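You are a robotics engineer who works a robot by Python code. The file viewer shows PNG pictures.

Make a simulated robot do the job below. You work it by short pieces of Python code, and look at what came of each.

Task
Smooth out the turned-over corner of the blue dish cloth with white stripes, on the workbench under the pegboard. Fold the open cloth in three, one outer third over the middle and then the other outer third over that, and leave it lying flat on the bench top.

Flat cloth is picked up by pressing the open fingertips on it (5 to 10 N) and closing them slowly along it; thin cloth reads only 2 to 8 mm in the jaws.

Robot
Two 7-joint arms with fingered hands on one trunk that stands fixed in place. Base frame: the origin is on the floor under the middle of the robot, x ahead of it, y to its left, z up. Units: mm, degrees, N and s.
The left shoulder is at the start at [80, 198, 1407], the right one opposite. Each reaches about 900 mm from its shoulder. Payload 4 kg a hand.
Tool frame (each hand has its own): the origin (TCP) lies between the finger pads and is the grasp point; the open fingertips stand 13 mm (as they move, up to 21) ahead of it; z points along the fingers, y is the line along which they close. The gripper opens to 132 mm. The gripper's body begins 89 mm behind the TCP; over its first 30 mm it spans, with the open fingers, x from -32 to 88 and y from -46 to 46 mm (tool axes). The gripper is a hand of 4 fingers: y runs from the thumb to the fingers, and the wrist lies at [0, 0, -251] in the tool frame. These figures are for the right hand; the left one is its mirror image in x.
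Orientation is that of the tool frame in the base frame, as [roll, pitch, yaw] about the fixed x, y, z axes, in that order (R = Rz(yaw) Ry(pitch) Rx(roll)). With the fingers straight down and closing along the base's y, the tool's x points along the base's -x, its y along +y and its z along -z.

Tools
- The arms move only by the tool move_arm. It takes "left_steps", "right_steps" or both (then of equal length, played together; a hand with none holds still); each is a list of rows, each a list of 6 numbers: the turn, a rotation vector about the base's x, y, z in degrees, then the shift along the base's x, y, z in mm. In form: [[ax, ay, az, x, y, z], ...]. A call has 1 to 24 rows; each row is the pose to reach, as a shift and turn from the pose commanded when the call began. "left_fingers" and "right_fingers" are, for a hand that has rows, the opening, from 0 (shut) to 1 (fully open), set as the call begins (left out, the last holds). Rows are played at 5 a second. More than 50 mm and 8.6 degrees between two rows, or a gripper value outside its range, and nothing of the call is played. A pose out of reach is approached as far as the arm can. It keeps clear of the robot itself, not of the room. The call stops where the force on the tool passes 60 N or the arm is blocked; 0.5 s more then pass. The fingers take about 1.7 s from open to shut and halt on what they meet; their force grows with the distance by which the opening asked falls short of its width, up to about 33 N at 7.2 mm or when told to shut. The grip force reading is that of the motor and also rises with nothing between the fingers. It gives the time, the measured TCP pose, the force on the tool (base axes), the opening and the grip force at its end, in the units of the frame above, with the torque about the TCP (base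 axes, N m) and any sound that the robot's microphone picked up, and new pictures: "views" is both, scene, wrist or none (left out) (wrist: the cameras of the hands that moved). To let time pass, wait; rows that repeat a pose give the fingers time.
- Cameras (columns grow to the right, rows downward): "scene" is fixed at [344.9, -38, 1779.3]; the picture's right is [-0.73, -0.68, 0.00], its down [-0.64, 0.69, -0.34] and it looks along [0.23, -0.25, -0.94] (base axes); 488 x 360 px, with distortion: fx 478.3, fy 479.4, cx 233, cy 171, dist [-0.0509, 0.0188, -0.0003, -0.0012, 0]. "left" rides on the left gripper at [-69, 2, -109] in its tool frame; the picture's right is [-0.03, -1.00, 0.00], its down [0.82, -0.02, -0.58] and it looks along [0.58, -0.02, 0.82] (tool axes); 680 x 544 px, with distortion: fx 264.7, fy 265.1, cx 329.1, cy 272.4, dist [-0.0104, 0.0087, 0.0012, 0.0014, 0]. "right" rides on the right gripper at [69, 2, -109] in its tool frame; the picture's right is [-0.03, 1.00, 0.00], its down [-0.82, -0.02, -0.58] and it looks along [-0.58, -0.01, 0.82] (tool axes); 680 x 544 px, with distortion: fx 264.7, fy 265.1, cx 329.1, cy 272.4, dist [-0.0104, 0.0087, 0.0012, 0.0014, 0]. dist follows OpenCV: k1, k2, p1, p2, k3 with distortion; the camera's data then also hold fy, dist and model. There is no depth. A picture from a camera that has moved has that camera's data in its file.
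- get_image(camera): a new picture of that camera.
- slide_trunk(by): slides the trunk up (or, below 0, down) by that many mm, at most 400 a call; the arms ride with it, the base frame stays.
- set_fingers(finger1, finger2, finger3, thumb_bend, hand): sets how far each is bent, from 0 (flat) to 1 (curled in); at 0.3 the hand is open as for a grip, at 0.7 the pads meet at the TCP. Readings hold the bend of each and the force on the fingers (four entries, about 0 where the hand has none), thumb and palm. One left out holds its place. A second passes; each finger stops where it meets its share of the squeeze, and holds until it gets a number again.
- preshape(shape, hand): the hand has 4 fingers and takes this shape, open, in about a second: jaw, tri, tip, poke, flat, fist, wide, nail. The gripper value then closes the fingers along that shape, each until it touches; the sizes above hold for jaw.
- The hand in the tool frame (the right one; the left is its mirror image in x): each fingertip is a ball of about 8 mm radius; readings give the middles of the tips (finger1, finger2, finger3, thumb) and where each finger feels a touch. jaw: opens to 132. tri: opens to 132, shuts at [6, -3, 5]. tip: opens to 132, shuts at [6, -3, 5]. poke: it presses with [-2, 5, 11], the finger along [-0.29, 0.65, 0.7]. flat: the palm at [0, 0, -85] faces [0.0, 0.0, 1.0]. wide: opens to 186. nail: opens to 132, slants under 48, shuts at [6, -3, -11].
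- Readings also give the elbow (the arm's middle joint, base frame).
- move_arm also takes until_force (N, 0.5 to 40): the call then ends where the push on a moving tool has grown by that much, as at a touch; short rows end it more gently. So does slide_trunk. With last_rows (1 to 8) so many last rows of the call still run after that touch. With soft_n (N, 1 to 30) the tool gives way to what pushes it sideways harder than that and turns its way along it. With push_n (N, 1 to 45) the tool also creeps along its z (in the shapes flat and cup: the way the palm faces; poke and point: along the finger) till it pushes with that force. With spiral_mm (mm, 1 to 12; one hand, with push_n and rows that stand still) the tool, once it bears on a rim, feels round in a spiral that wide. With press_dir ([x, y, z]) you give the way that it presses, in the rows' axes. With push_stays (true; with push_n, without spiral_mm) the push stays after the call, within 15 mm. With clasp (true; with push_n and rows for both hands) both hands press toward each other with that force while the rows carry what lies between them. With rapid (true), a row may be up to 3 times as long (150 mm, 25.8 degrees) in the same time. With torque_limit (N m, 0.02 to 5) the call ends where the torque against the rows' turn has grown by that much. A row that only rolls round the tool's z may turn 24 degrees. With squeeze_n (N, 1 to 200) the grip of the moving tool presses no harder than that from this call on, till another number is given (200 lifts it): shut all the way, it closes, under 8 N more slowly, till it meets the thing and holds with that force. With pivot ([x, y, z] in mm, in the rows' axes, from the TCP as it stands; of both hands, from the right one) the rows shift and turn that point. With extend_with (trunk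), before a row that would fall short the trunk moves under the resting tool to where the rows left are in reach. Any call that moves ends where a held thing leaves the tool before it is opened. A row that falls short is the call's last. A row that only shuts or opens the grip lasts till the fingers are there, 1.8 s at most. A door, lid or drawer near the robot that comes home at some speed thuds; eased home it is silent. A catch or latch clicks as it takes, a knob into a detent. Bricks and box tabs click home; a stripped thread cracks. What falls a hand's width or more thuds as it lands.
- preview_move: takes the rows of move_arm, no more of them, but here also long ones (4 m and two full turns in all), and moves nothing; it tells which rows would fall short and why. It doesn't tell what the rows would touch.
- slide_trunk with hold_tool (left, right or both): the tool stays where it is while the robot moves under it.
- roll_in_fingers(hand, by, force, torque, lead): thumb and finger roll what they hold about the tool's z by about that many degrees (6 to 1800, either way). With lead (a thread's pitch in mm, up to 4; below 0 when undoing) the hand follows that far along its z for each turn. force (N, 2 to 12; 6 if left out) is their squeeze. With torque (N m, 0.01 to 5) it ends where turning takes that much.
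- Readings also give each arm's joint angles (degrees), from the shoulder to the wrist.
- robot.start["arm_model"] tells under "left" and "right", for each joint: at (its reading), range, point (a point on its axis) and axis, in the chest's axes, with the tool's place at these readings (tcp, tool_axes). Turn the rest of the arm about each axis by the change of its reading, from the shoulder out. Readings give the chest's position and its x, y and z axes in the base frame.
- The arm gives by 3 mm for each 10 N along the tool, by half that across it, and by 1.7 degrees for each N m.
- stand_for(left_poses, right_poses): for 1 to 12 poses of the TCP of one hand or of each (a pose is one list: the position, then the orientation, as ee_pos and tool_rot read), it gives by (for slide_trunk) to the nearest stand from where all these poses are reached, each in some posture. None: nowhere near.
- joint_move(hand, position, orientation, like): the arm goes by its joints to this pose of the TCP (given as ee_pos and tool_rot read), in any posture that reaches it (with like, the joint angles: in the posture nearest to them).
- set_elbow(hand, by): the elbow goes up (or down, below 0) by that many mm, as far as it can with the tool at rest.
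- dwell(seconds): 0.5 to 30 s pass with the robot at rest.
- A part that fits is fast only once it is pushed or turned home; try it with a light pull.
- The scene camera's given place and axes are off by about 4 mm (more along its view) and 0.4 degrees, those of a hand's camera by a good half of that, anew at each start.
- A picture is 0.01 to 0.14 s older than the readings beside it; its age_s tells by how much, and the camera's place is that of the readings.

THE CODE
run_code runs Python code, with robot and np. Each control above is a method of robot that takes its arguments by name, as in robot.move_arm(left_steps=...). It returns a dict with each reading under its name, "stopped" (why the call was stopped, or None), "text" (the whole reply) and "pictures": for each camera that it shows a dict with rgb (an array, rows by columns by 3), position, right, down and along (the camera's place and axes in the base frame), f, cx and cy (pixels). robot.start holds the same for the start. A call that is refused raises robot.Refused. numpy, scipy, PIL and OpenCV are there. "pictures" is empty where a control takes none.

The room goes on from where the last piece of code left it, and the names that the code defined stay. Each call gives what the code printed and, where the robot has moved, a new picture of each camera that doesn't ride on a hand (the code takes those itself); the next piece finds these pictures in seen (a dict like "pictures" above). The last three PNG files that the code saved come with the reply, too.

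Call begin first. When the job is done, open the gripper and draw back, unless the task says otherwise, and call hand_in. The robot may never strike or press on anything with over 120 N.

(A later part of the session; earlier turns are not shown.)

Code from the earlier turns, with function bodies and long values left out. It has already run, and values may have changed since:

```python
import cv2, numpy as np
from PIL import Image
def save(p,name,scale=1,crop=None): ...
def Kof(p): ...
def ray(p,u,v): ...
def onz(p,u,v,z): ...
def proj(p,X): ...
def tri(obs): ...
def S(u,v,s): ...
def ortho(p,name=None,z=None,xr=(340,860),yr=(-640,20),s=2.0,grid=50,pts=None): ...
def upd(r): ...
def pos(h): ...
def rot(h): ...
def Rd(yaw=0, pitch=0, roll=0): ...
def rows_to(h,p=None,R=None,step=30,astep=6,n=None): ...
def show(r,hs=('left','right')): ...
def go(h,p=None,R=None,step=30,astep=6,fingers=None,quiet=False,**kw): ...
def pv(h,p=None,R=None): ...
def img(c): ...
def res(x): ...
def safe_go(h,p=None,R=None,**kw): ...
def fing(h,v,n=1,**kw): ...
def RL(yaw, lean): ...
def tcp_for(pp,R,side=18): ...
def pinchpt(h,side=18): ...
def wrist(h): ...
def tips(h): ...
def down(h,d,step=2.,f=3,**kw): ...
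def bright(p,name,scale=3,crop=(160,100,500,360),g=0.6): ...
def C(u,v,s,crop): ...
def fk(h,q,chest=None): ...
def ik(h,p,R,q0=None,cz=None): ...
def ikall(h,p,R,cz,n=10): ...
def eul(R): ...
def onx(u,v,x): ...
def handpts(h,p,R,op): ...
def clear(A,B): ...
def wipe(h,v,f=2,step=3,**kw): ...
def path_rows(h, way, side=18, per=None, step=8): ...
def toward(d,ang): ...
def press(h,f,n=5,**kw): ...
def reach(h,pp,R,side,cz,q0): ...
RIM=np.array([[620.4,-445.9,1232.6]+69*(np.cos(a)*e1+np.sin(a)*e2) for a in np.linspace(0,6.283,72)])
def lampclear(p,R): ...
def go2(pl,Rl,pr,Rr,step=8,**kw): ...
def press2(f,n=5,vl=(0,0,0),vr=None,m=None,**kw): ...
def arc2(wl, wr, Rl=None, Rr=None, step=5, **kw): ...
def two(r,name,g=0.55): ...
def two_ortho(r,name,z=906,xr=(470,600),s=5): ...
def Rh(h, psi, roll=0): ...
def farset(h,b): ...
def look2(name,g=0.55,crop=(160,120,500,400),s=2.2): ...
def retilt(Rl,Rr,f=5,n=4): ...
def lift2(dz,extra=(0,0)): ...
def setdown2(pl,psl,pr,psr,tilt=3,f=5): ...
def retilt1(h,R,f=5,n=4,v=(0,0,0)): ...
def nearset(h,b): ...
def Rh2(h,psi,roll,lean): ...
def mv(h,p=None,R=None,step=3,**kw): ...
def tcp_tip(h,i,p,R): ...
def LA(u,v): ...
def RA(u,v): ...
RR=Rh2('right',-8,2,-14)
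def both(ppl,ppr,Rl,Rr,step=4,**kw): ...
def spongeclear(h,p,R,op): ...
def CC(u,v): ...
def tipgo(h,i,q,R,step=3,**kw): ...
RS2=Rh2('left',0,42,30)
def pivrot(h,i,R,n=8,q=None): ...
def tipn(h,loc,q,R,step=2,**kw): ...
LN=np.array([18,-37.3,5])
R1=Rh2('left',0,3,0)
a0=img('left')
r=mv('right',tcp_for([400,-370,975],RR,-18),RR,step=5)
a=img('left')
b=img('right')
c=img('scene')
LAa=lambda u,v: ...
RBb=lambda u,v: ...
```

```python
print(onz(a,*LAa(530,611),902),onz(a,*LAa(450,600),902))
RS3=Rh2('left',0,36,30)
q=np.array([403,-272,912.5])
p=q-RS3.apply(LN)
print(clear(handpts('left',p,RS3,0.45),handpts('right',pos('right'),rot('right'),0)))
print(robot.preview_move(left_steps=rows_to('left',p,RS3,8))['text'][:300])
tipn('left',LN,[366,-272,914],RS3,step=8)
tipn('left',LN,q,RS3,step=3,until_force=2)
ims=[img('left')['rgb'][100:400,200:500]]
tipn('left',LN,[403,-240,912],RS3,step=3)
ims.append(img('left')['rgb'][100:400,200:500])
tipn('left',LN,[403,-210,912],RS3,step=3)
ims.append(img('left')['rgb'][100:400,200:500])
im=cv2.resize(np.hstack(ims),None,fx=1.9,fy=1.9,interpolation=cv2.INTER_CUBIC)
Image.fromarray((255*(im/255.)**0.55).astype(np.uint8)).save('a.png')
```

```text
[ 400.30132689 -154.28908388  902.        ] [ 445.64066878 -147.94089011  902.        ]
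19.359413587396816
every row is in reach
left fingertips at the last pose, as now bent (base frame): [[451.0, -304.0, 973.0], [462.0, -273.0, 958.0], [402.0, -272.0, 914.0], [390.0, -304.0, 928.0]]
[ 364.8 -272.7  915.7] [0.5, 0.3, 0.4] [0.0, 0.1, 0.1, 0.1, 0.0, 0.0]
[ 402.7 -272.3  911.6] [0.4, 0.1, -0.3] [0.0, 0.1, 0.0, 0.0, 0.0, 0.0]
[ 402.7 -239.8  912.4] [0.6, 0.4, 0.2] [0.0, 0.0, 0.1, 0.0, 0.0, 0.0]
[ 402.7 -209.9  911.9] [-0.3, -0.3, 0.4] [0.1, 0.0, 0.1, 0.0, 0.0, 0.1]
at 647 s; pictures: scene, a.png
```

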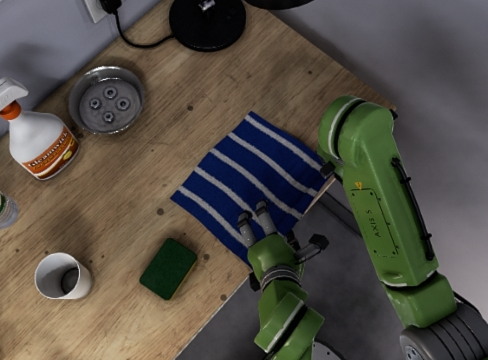

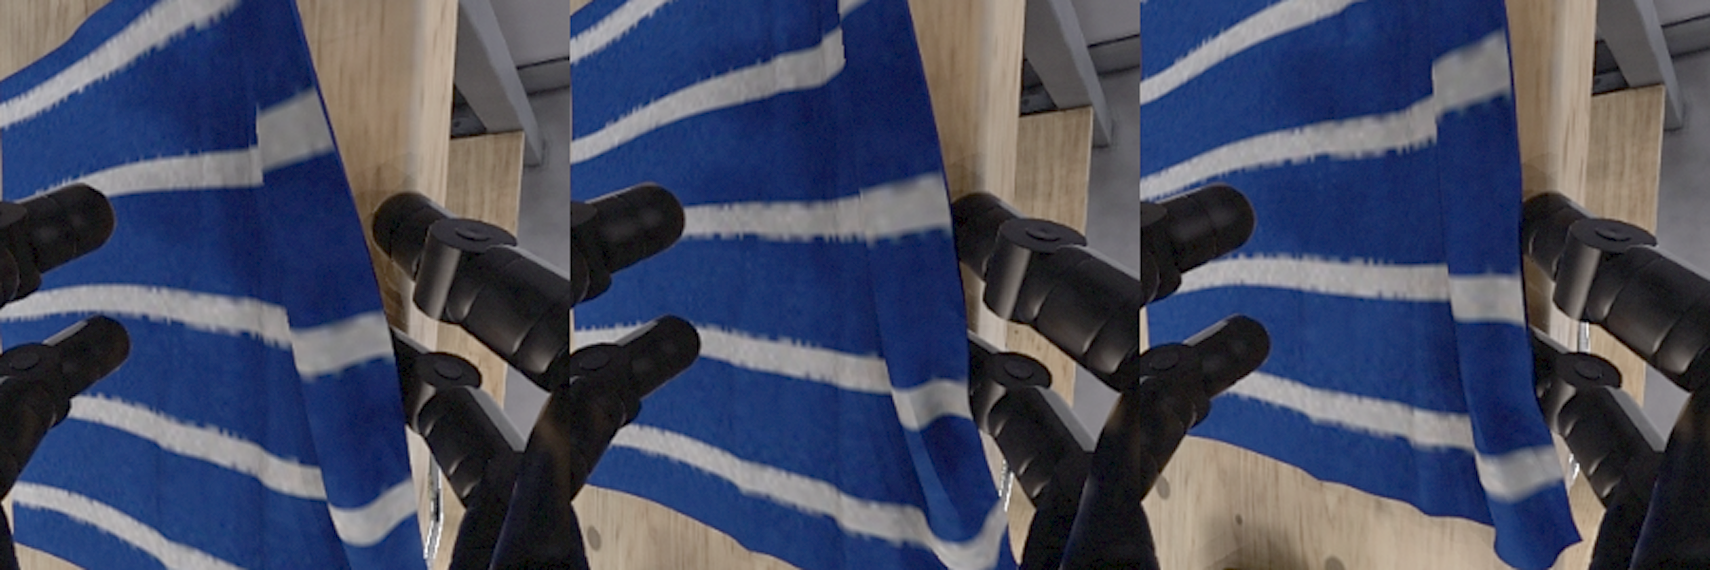

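```python
tipn('left',LN,[402,-185,912],RS3,step=3)
ims=[img('left')['rgb'][100:400,200:500]]
tipn('left',LN,[401,-168,912.5],RS3,step=3)
a=img('left')
ims.append(a['rgb'][100:400,200:500])
im=cv2.resize(np.hstack(ims),None,fx=2.6,fy=2.6,interpolation=cv2.INTER_CUBIC)
Image.fromarray((255*(im/255.)**0.55).astype(np.uint8)).save('a.png')
b=img('right');bright(b,'b.png',scale=4,crop=(260,240,440,440),g=0.55)
```

```text
[ 404.8 -184.9  912. ] [0.1, -0.5, 0.4] [0.1, 0.1, 0.0, 0.0, 0.0, 0.0]
[ 398.7 -166.7  911.9] [-0.1, 0.6, -0.3] [0.0, 0.0, 0.1, 0.0, 0.0, 0.0]
at 655 s; pictures: scene, a.png, b.png
```

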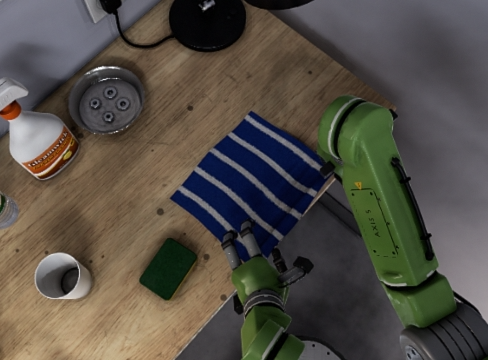

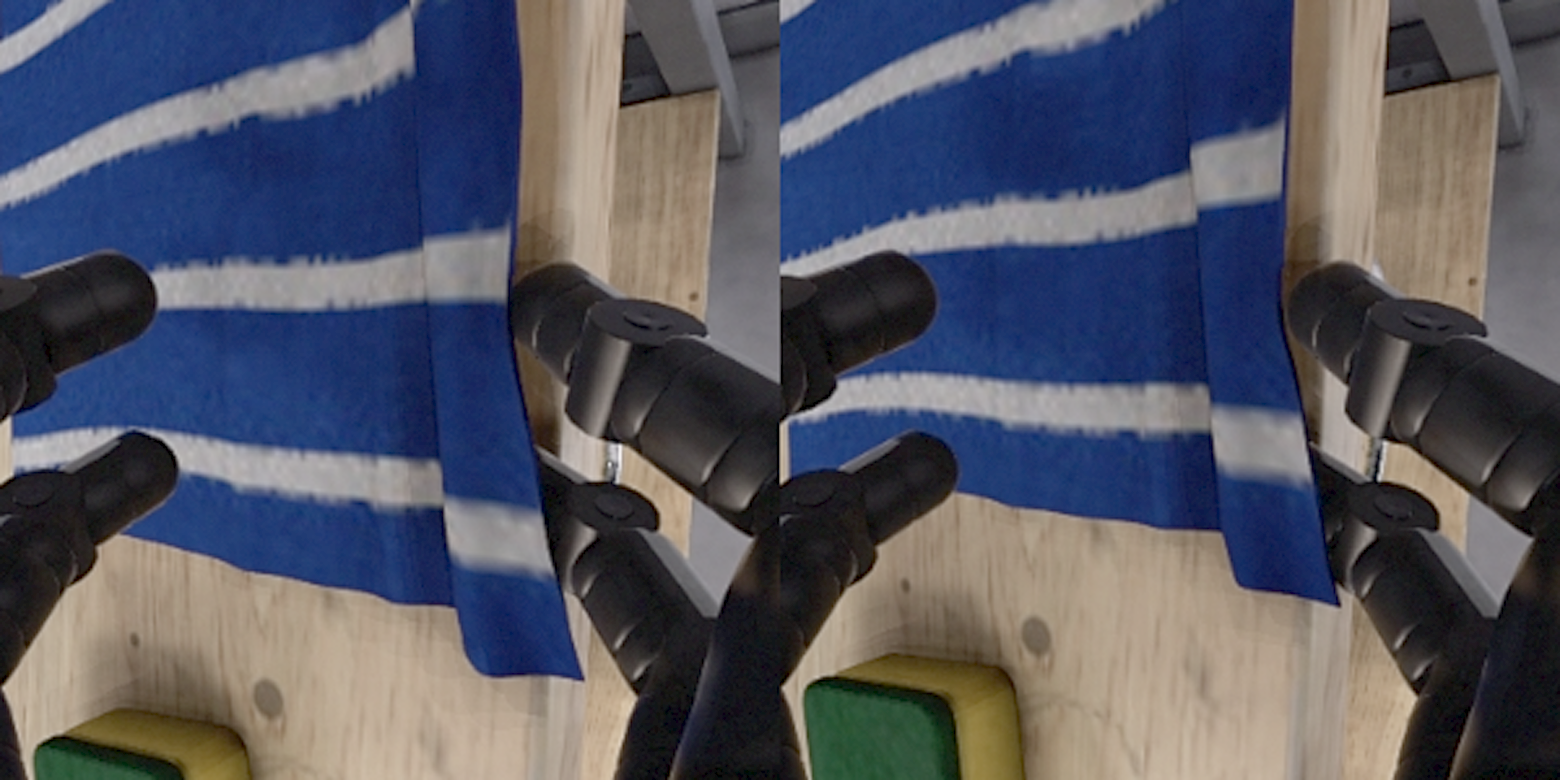

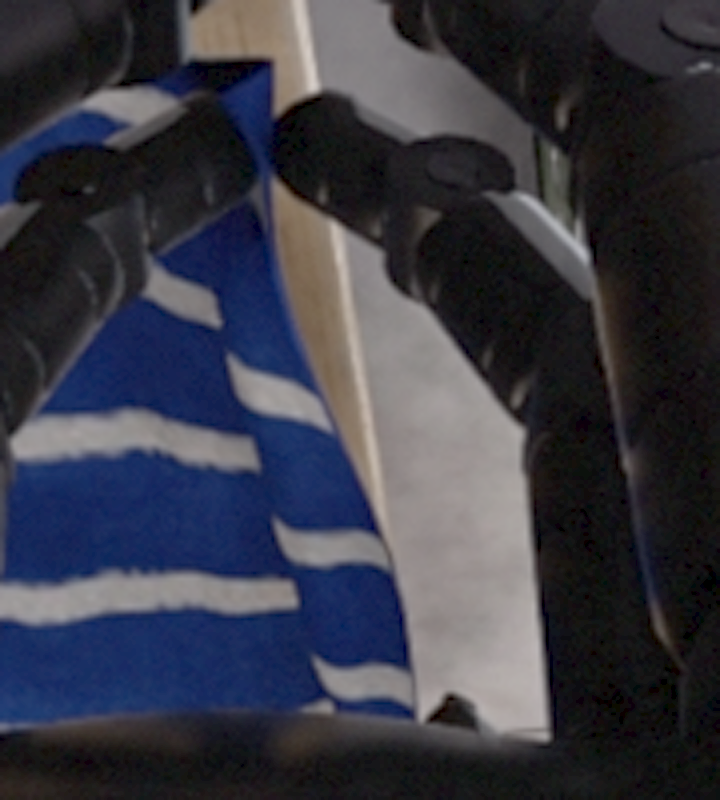

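```python
tipn('left',LN,[400,-160,916],RS3,step=2)
ims=[img('left')['rgb'][150:400,250:480]]
tipn('left',LN,[398,-159,925],RS3,step=2)
a=img('left')
ims.append(a['rgb'][150:400,250:480])
im=cv2.resize(np.hstack(ims),None,fx=3.2,fy=3.2,interpolation=cv2.INTER_CUBIC)
Image.fromarray((255*(im/255.)**0.55).astype(np.uint8)).save('a.png')
```

```text
[ 400.  -161.5  916.5] [-0.6, -0.1, 0.4] [0.1, 0.0, 0.1, 0.0, 0.0, 0.1]
[ 396.4 -158.7  924.5] [0.2, -0.3, 0.2] [0.0, 0.0, 0.0, 0.0, 0.0, 0.0]
at 660 s; pictures: scene, a.png
```

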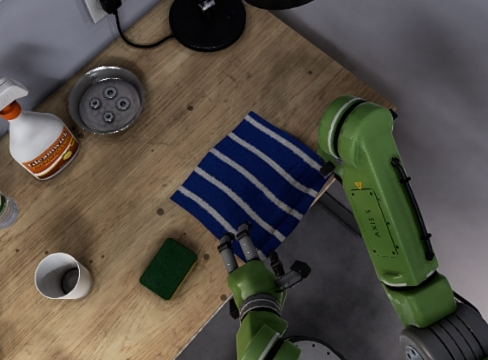

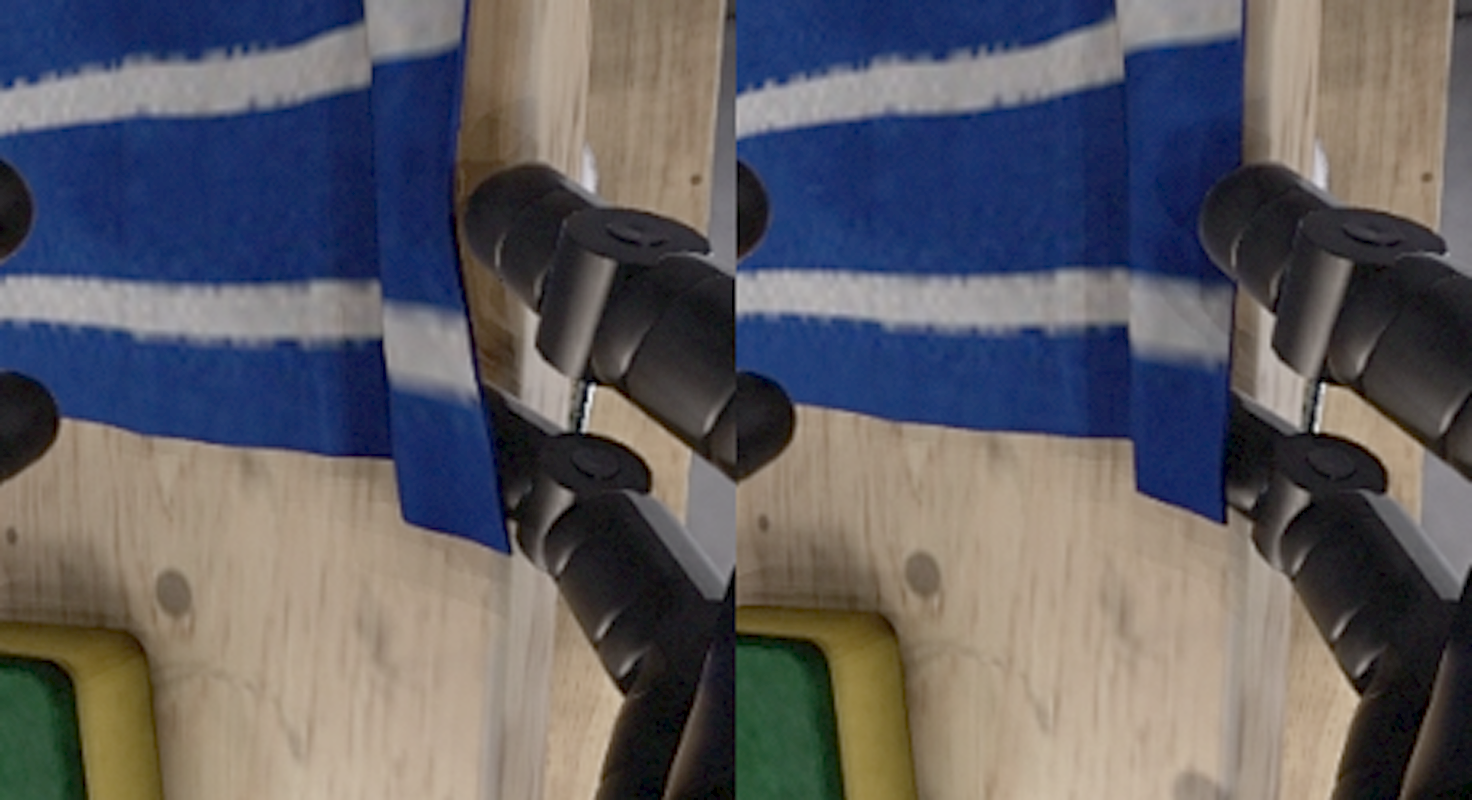

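```python
def closeon(h,q,R,side,sgn,ops,sq=5):
    # sgn: tool-y sign of the tip that stays at q
    for op in ops:
        loc=np.array([side,sgn*(8+66*op+(0.7 if op==0 else 0)),5])
        p=np.array(q,float)-R.apply(loc)
        rows=rows_to(h,p,R,n=1); rows=list(rows)+[rows[-1]]*(1 if op else 6)
        r=upd(robot.move_arm(**{h+'_steps':rows,h+'_fingers':op},squeeze_n=sq))
        print(op,r['stopped'],np.round(tips(h)[1:3],1).tolist(),r[h+'_gripper_width'])
    return r
r=closeon('left',[399,-159.5,923],RS3,18,-1,[0.39,0.33,0.27,0.21,0.15,0.10,0.05,0.0])
a=img('left');bright(a,'a.png',scale=4,crop=(220,130,450,380),g=0.55)
b=img('right');bright(b,'b.png',scale=4,crop=(260,240,440,440),g=0.55)
print(r['left_finger forces'],r['left_gripper_force'])
```

```text
0.39 None [[454.8, -159.4, 962.7], [401.9, -160.3, 923.4]] 50.7
0.33 None [[445.7, -158.8, 957.4], [401.0, -158.9, 923.9]] 43.4
0.27 None [[437.1, -158.0, 953.1], [400.6, -158.2, 926.8]] 34.5
0.21 None [[431.1, -159.5, 945.7], [401.9, -159.6, 923.5]] 26.0
0.15 None [[427.7, -159.4, 943.7], [398.9, -159.8, 922.9]] 19.7
0.1 None [[422.0, -159.1, 940.9], [400.6, -159.7, 925.1]] 13.1
0.05 None [[415.1, -159.9, 933.7], [399.5, -159.4, 922.7]] 5.8
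0.0 None [[413.3, -160.9, 933.0], [401.1, -160.7, 923.6]] 0.0
[0.1, 0.1, 0.0, 0.0, 0.0, 0.0] 5.3
at 672 s; pictures: scene, a.png, b.png
```

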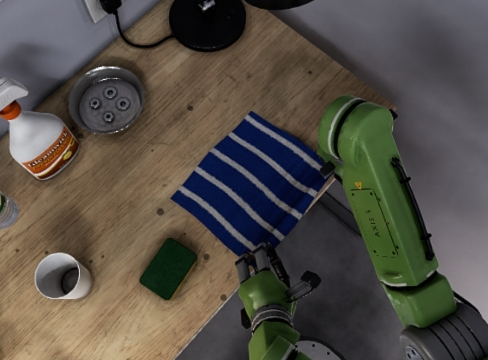

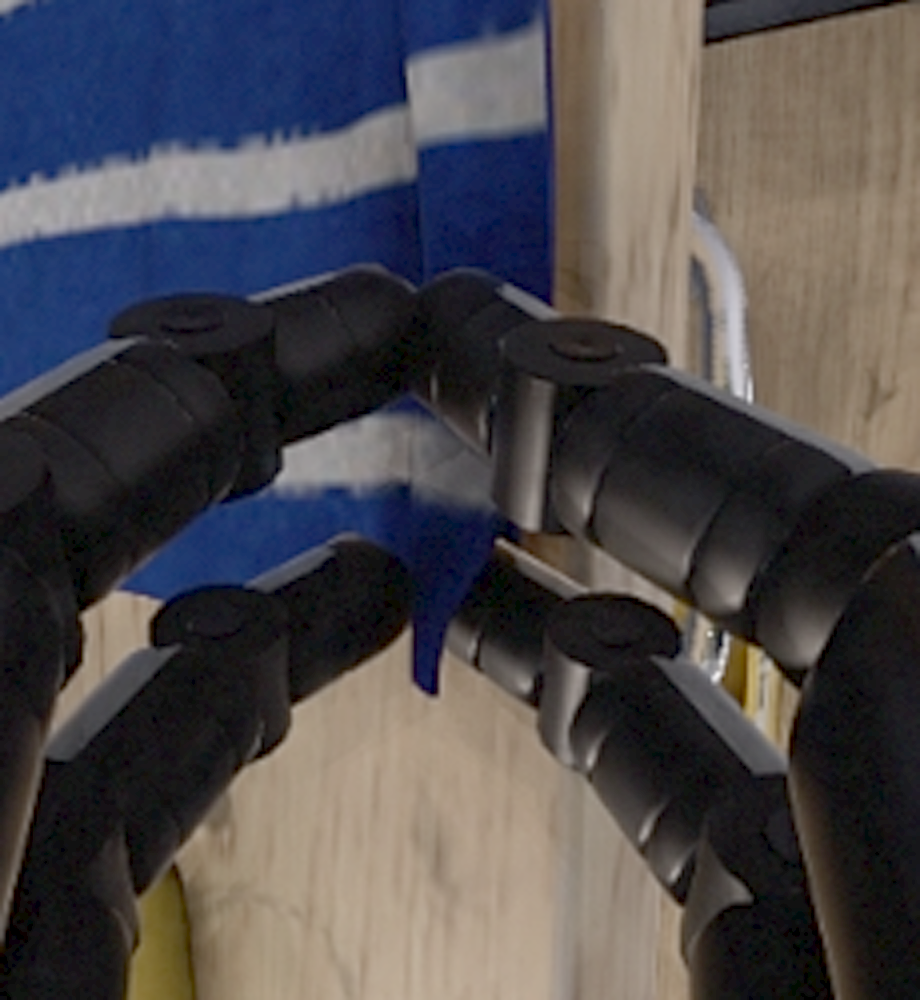

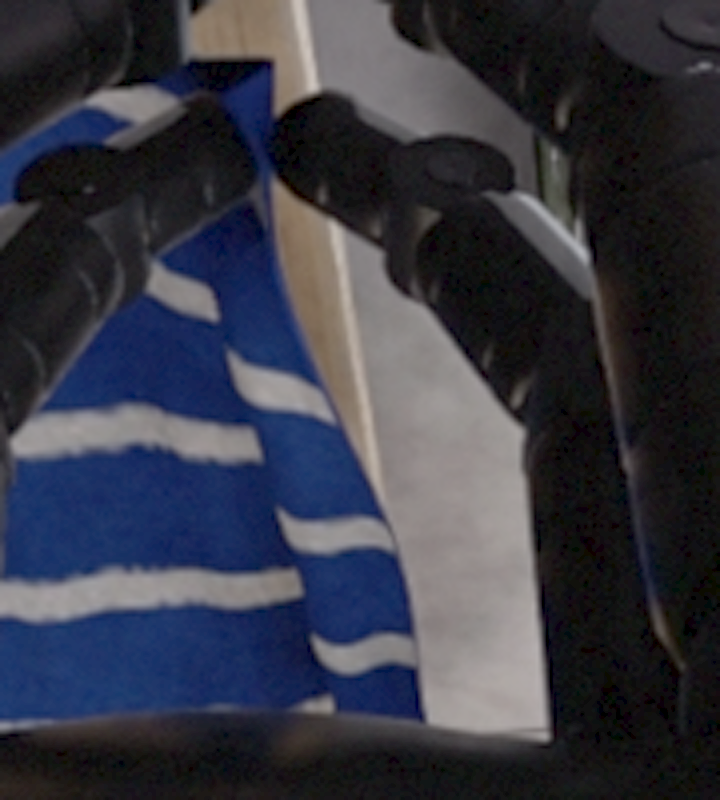

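```python
RLs=Rh2('left',0,12,30);RR=Rh2('right',0,8,-14)
r=both([398,-155,945],[398,-375,948],RLs,RR,step=4)
r=both([385,-153,935],[385,-377,935],RLs,RR,step=3)
c=img('scene');ortho(c,'c.png',z=902,xr=(350,700),yr=(-450,-100),s=2.6,grid=50)
r=look2('a.png')
```

```text
None [ 400.  -155.8  944.6] [ 399.2 -376.7  948.6] [-0.3, 0.8, 0.4] [0.4, -0.4, 0.2] 0.0 0.2
None [ 384.4 -150.7  936. ] [ 383.8 -375.9  935.3] [0.1, -0.4, -0.6] [0.8, 0.1, -1.2] 0.0 0.2
at 681 s; pictures: scene, c.png, a.png
```

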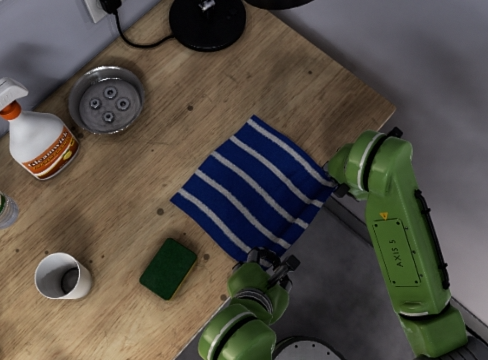

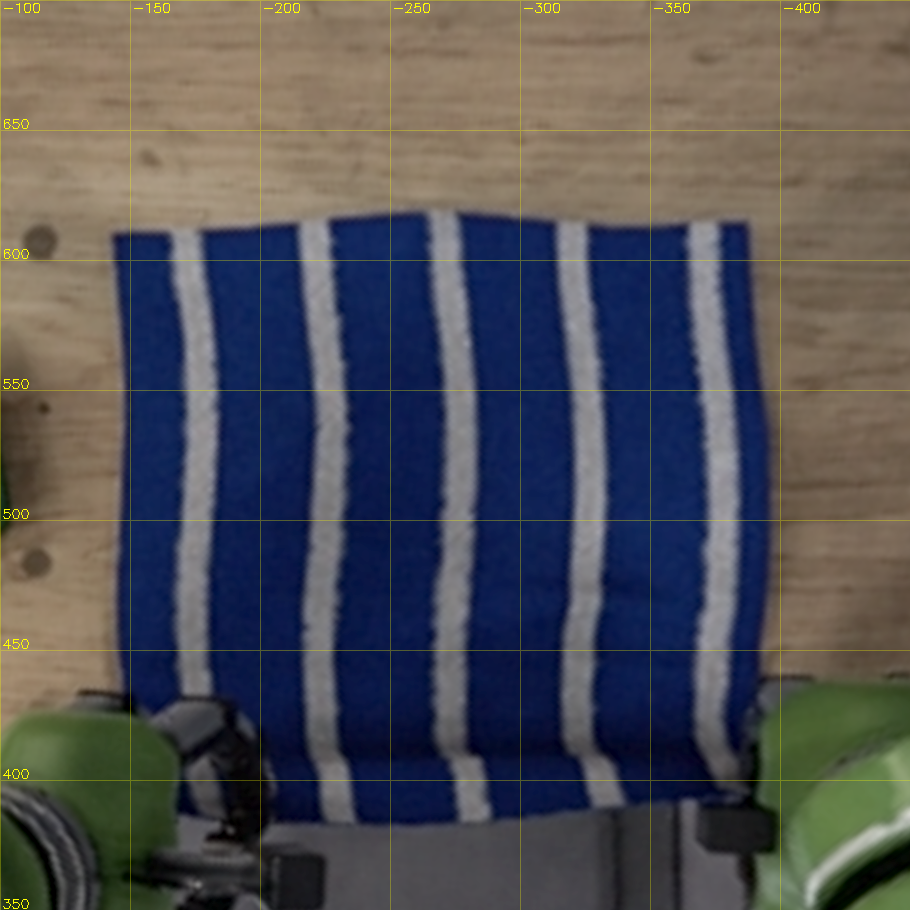

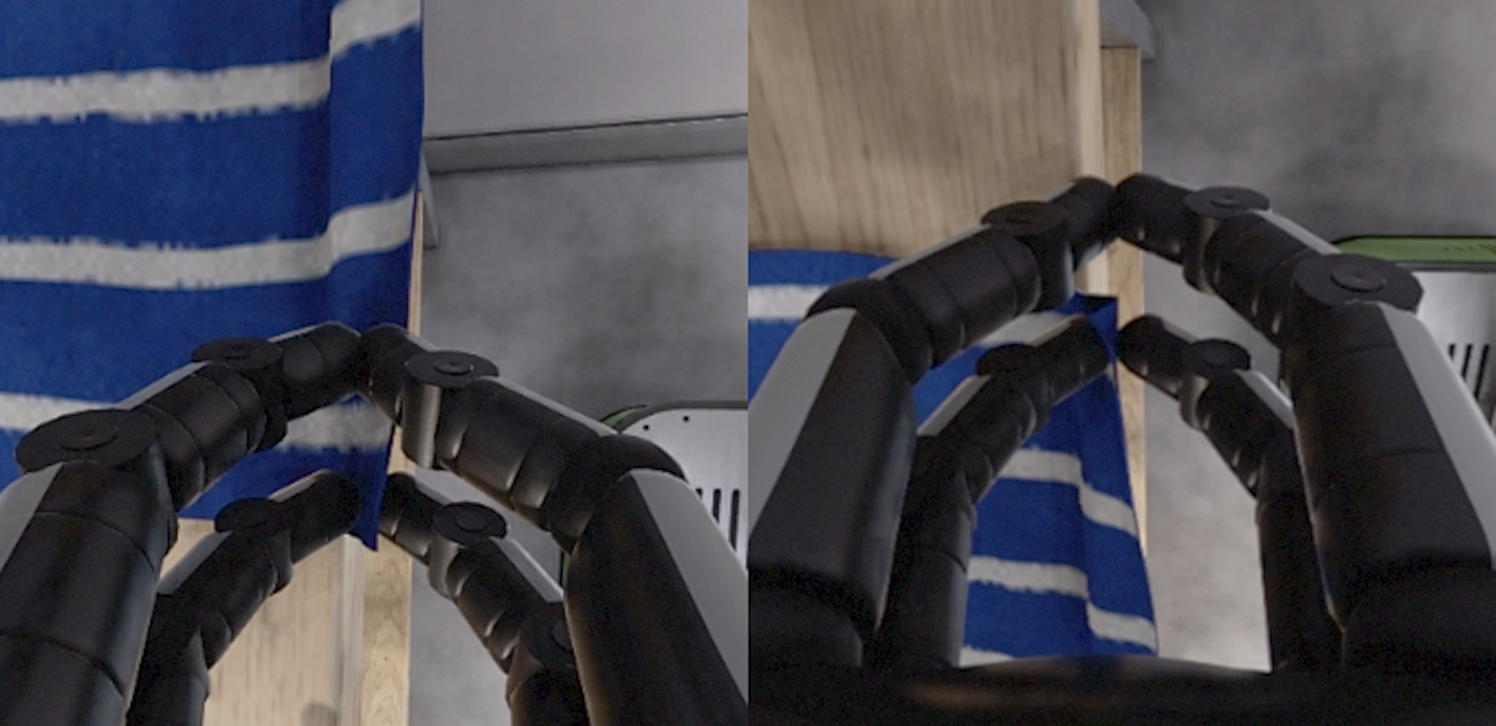

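```python
RLs=Rh2('left',0,0,30);RR=Rh2('right',0,0,-14)
r=both([378,-149,925],[378,-378,925],RLs,RR,step=3)
r=both([366,-148,917],[364,-379,917],RLs,RR,step=2)
r=upd(robot.dwell(seconds=1));print(r['left_ft_force'],r['right_ft_force'])
c=img('scene');ortho(c,'c.png',z=902,xr=(330,680),yr=(-450,-100),s=2.6,grid=50)
r=look2('a.png')
```

```text
None [ 376.4 -151.1  923.4] [ 379.2 -378.7  924.2] [0.1, -0.8, -0.6] [0.5, 0.7, -1.1] 0.0 0.2
None [ 366.8 -148.6  915.9] [ 362.3 -377.8  918.1] [0.1, -2.4, -0.7] [1.2, 2.2, 0.0] 0.0 0.2
[1.4, -1.8, 0.6] [-0.8, 1.9, -0.3]
at 691 s; pictures: scene, c.png, a.png
```

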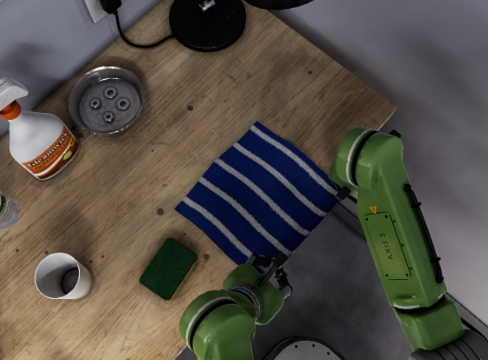

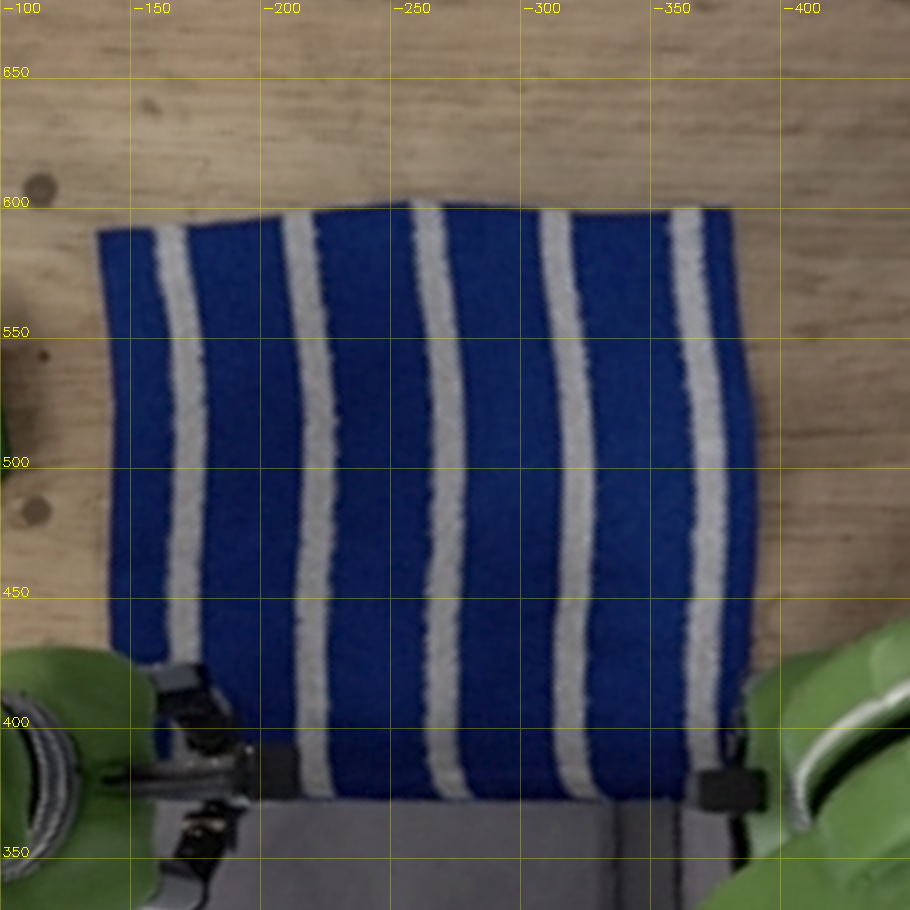

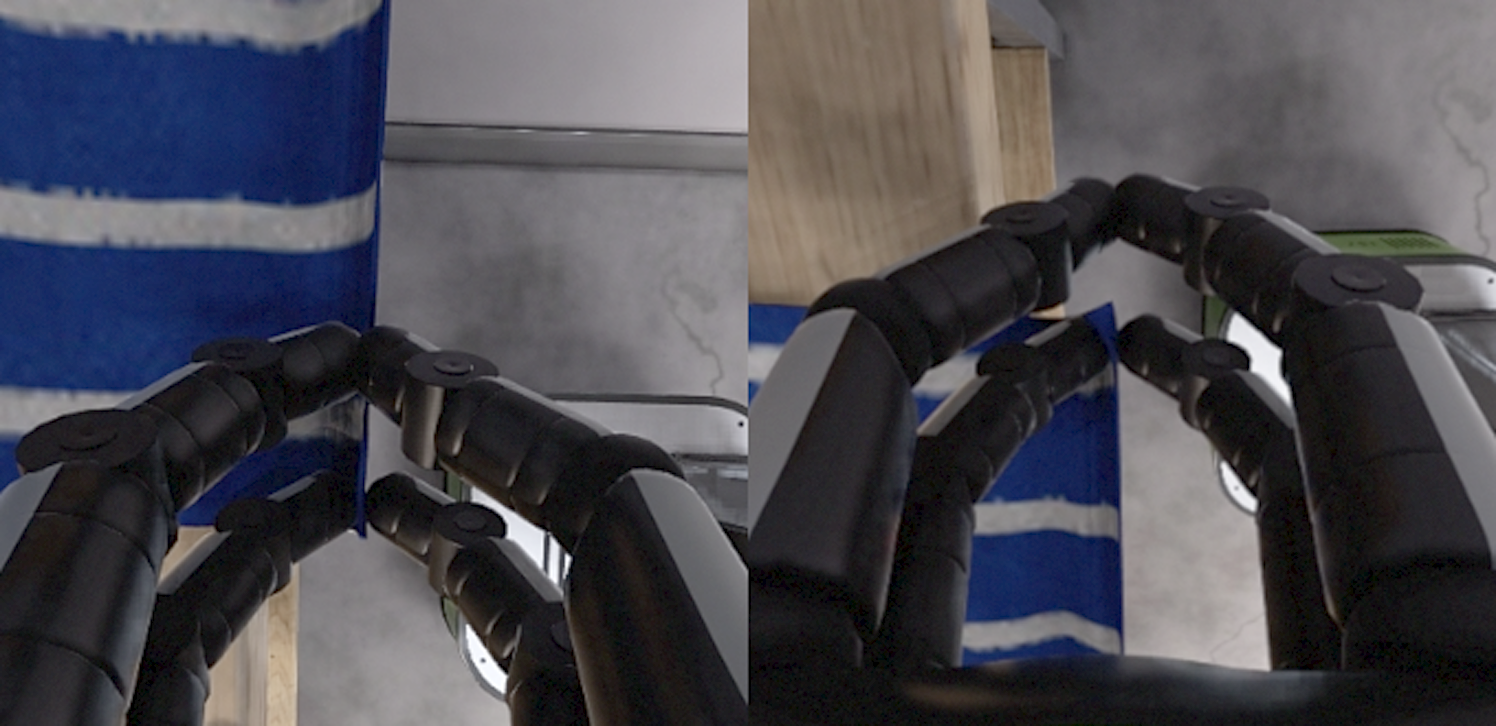

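```python
RLe=Rh2('left',2,-12,30);RRe=Rh2('right',2,-12,-14)
from scipy.spatial.transform import Slerp, Rotation as Rot
def sl(Ra,Rb,t): return Slerp([0,1],Rot.concatenate([Ra,Rb]))(t)
print(lampclear(tcp_for([492,-380,930],RRe,-18),RRe),spongeclear('left',tcp_for([484,-153,915],RLe,18),RLe,0.3))
print(robot.preview_move(left_steps=rows_to('left',tcp_for([484,-153,918],RLe,18),RLe,n=8),right_steps=rows_to('right',tcp_for([492,-380,918],RRe,-18),RRe,n=8))['text'][:100])
W=[(377,937,0.),(400,955,.1),(427,960,.35),(455,950,.7)]
for x,z,t in W:
    r=both([x,-152.5,z],[x+8*t,-380,z],sl(RLs,RLe,t),sl(RR,RRe,t),step=5)
c=img('scene');ortho(c,'c.png',z=902,xr=(330,680),yr=(-450,-100),s=2.6,grid=50)
r=look2('a.png')
```

```text
45 9.0
every row is in reach
left fingertips at the last pose, as now bent (base frame): [[495.0, -183.0, 9
None [ 378.  -151.5  937.7] [ 378.2 -380.   936.5] [0.6, -2.5, 0.0] [0.8, 1.6, 0.7] 0.0 0.2
None [ 399.1 -151.3  954.2] [ 399.6 -380.4  955.7] [0.5, -0.6, -0.4] [-0.5, 0.4, -0.5] 0.0 0.2
None [ 426.8 -154.   961.8] [ 430.2 -380.9  957.7] [0.1, 0.0, 0.3] [-1.2, 0.1, 0.4] 0.0 0.2
None [ 454.9 -152.2  949.8] [ 459.8 -378.7  951.1] [0.3, -1.0, 0.9] [-0.6, -0.8, 0.5] 0.0 0.2
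at 704 s; pictures: scene, c.png, a.png
```

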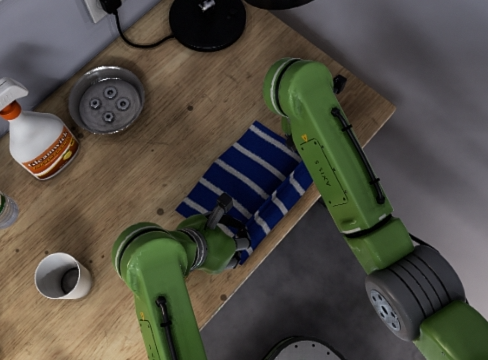

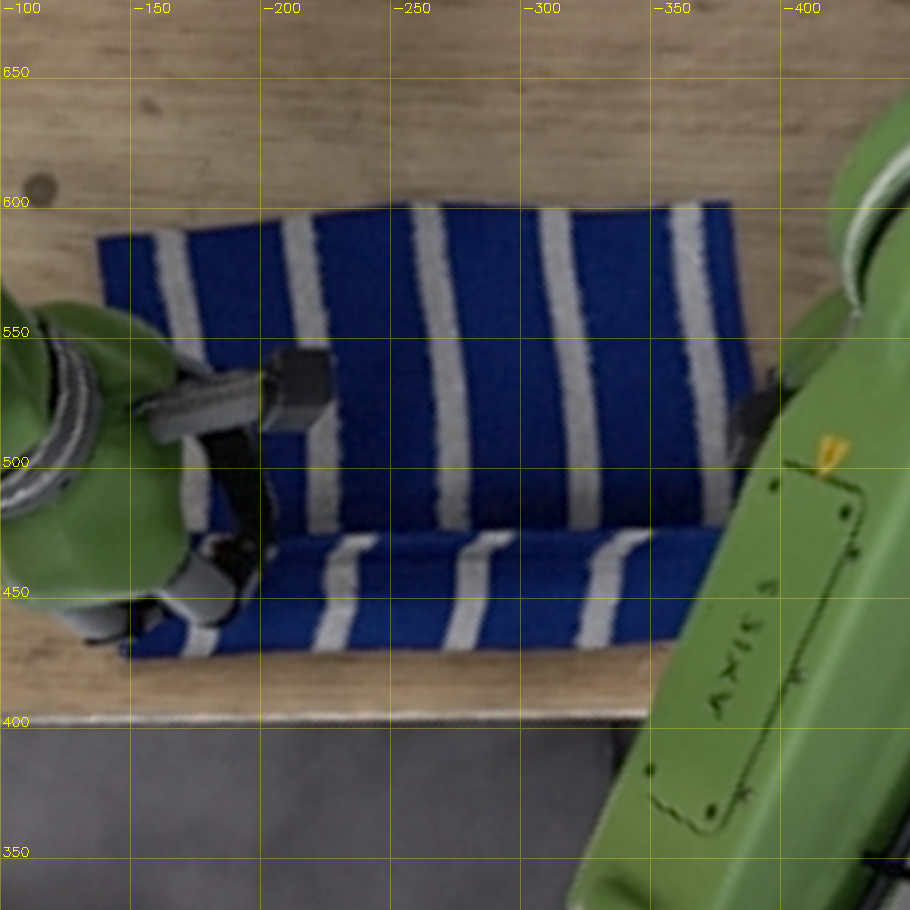

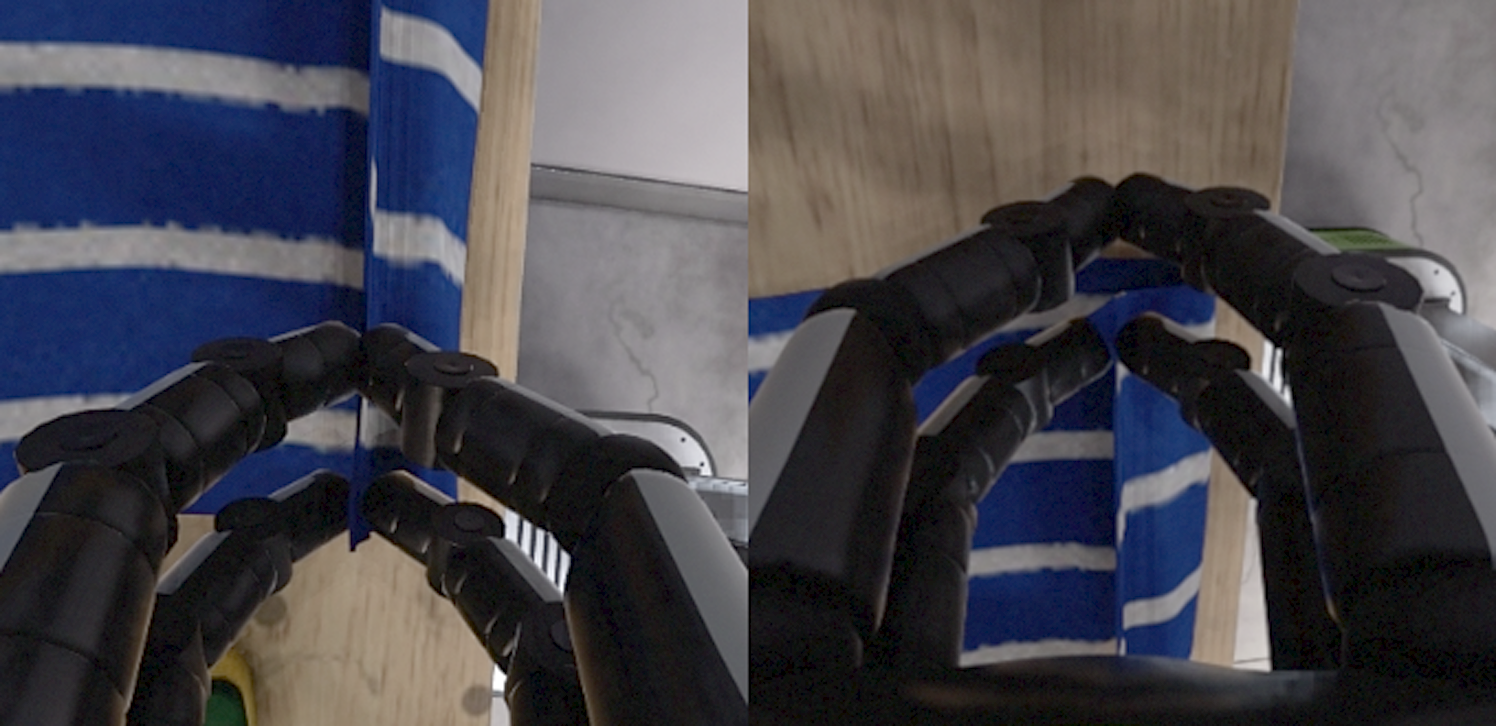

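```python
RLe=Rh2('left',2,-28,18);RRe=Rh2('right',2,-24,-14)
pl=[487,-153.5,919];pr=[496,-379.5,919]
print(lampclear(tcp_for(pr,RRe,-18),RRe),lampclear(tcp_for(np.array(pr)+[0,0,14],RRe,-18),RRe),spongeclear('left',tcp_for(pl,RLe,18),RLe,0.2))
print(robot.preview_move(left_steps=rows_to('left',tcp_for(pl,RLe,18),RLe,n=8),right_steps=rows_to('right',tcp_for(pr,RRe,-18),RRe,n=8))['text'][:100])
print(RIM.mean(0), wrist('right'))
```

```text
45 34 16.7
every row is in reach
left fingertips at the last pose, as now bent (base frame): [[498.0, -187.0, 9
[ 619.51225013 -445.89991173 1232.95561656] [ 494.88310832 -334.77546008 1201.48400836]
at 707 s; pictures: scene
```

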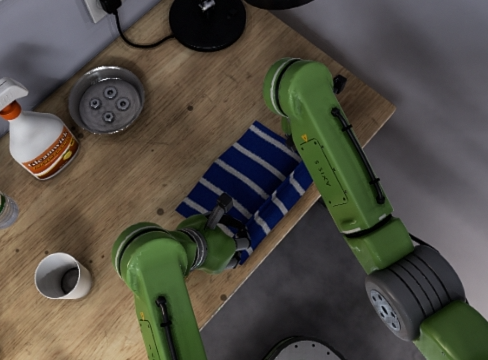

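```python
Ra,Rb=rot('left'),rot('right')
print(lampclear(tcp_for([482,-379.5,933],sl(Rb,RRe,.5),-18),sl(Rb,RRe,.5)))
r=both([474,-153,933],[482,-379.5,933],sl(Ra,RLe,.5),sl(Rb,RRe,.5),step=4)
r=both(pl,pr,RLe,RRe,step=3)
c=img('scene');ortho(c,'c.png',z=902,xr=(330,680),yr=(-450,-100),s=2.6,grid=50)
r=look2('a.png')
two_ortho(r,'b.png',z=906,xr=(400,530))
print(np.round(tips('left'),1),np.round(tips('right'),1))
```

```text
42
None [ 474.6 -152.3  932.5] [ 482.9 -380.   934.5] [-0.3, -1.5, -0.5] [-0.9, 1.6, -0.2] 0.0 0.2
None [ 485.6 -153.6  918.9] [ 495.3 -379.4  916.3] [-0.5, -0.2, 0.0] [-0.6, -0.2, 0.3] 0.0 0.2
[[ 497.5 -187.6  923.4]
 [ 492.8 -154.   912.2]
 [ 477.4 -154.8  919.7]
 [ 489.4 -187.7  928.9]] [[ 494.2 -414.5  924.9]
 [ 487.5 -380.   916.4]
 [ 502.2 -379.7  910.9]
 [ 504.6 -413.5  921.7]]
at 717 s; pictures: scene, c.png, a.png, b.png
```

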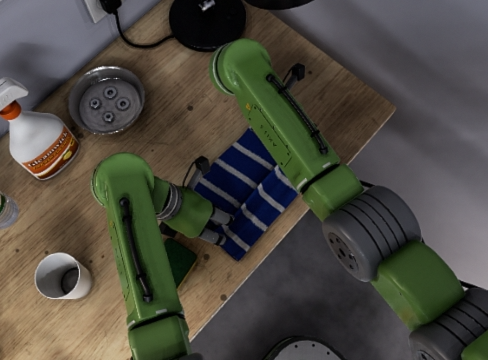

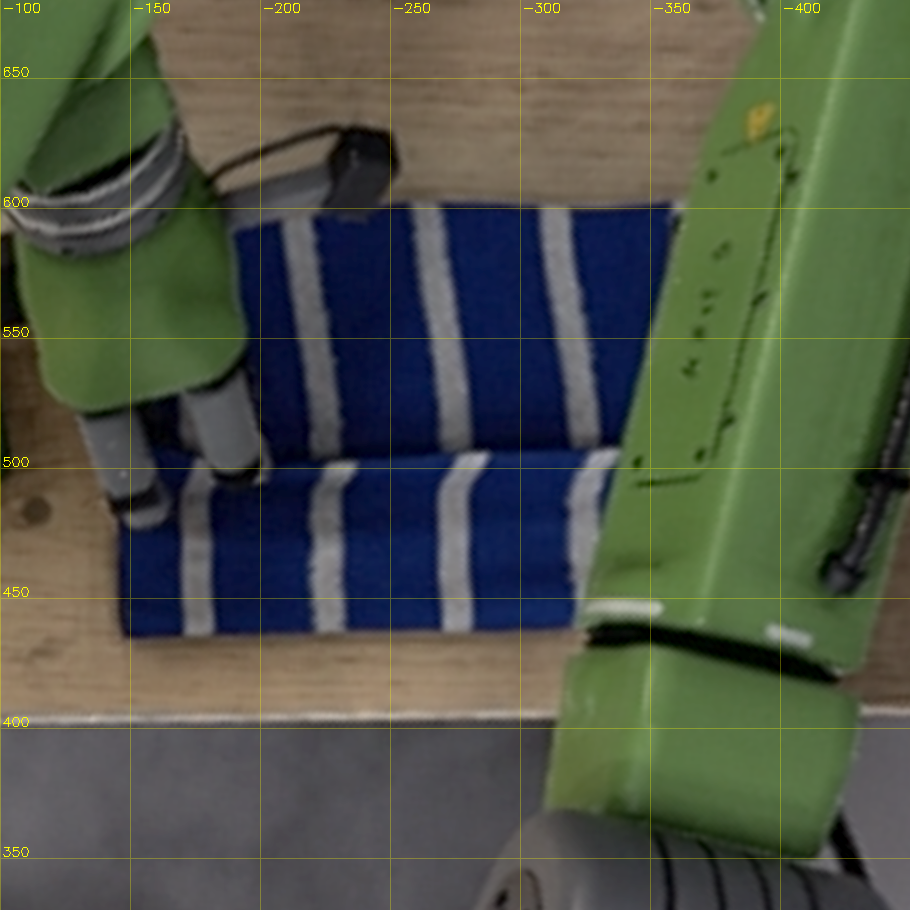

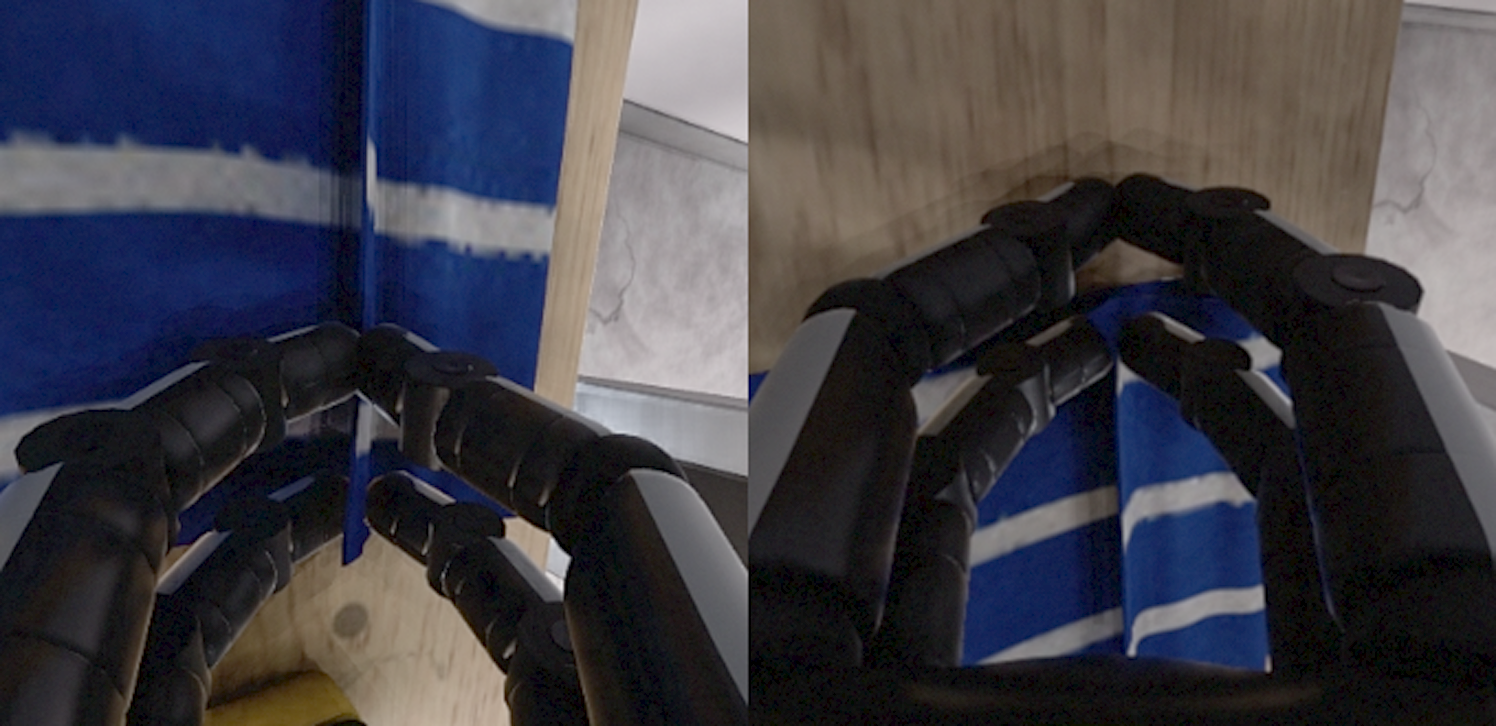

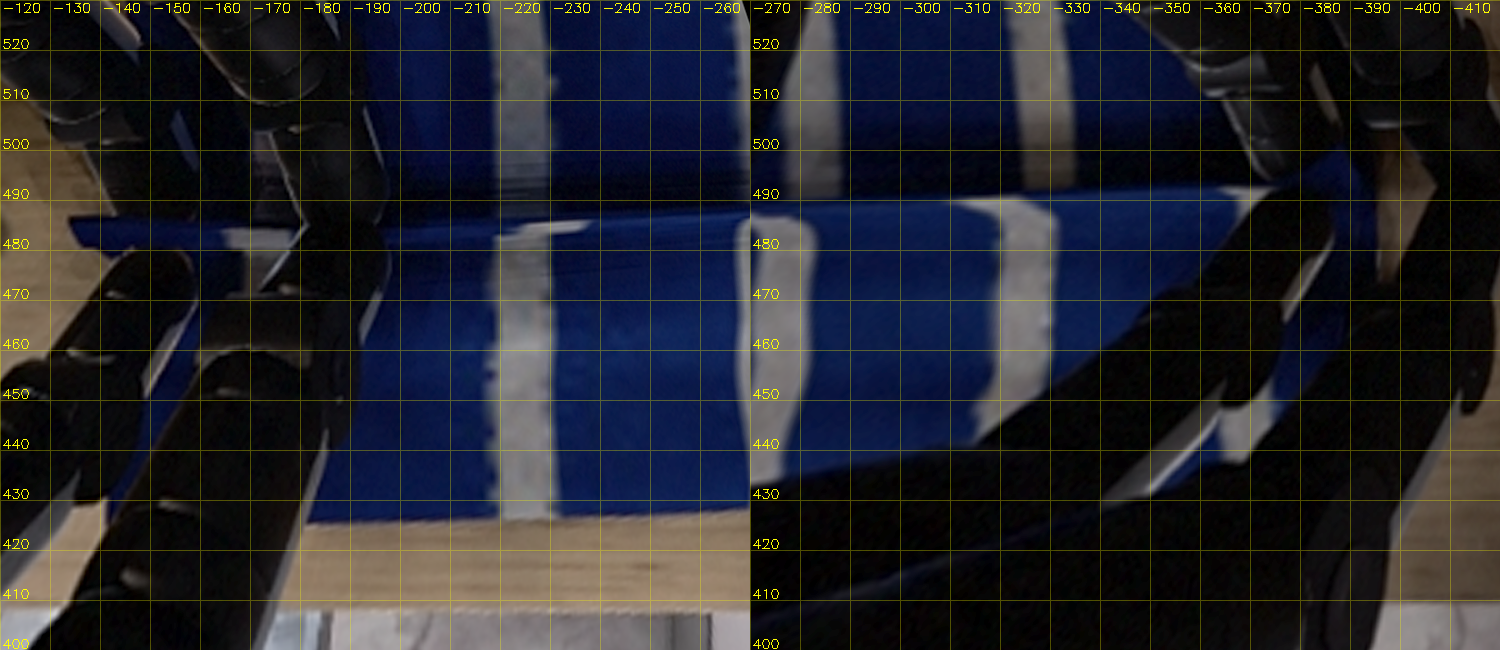

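```python
r=upd(robot.move_arm(left_steps=[[0,0,0,0,0,1]],right_steps=[[0,0,0,0,0,3]],squeeze_n=15)) if False else None
r=mv('right',pos('right')+[0,0,2.5],RRe,step=2)
r=nearset('left',0.58);r=nearset('right',0.58)
print(np.round(tips('left'),1),np.round(tips('right'),1))
r1=look2('a.png')
print(lampclear(pos('right')+[24,0,2],RRe),spongeclear('left',pos('left')+[24,0,2],RLe,0.1))
tl=pos('left')+[24,0,2];tr=pos('right')+[24,0,2]
for k in range(3):
    r=go2(tl,RLe,tr,RRe,step=3)
    if not r['stopped']: break
    print(r['stopped'])
r=look2('b.png')
```

```text
[[ 488.5 -186.7  934.8]
 [ 481.3 -152.8  925.6]
 [ 459.2 -156.3  928.8]
 [ 466.5 -189.1  941.2]] [[ 483.4 -416.5  932.8]
 [ 474.7 -382.1  924.7]
 [ 491.1 -379.   924.7]
 [ 498.3 -414.1  932. ]]
37 25.5
at 726 s; pictures: scene, a.png, b.png
```

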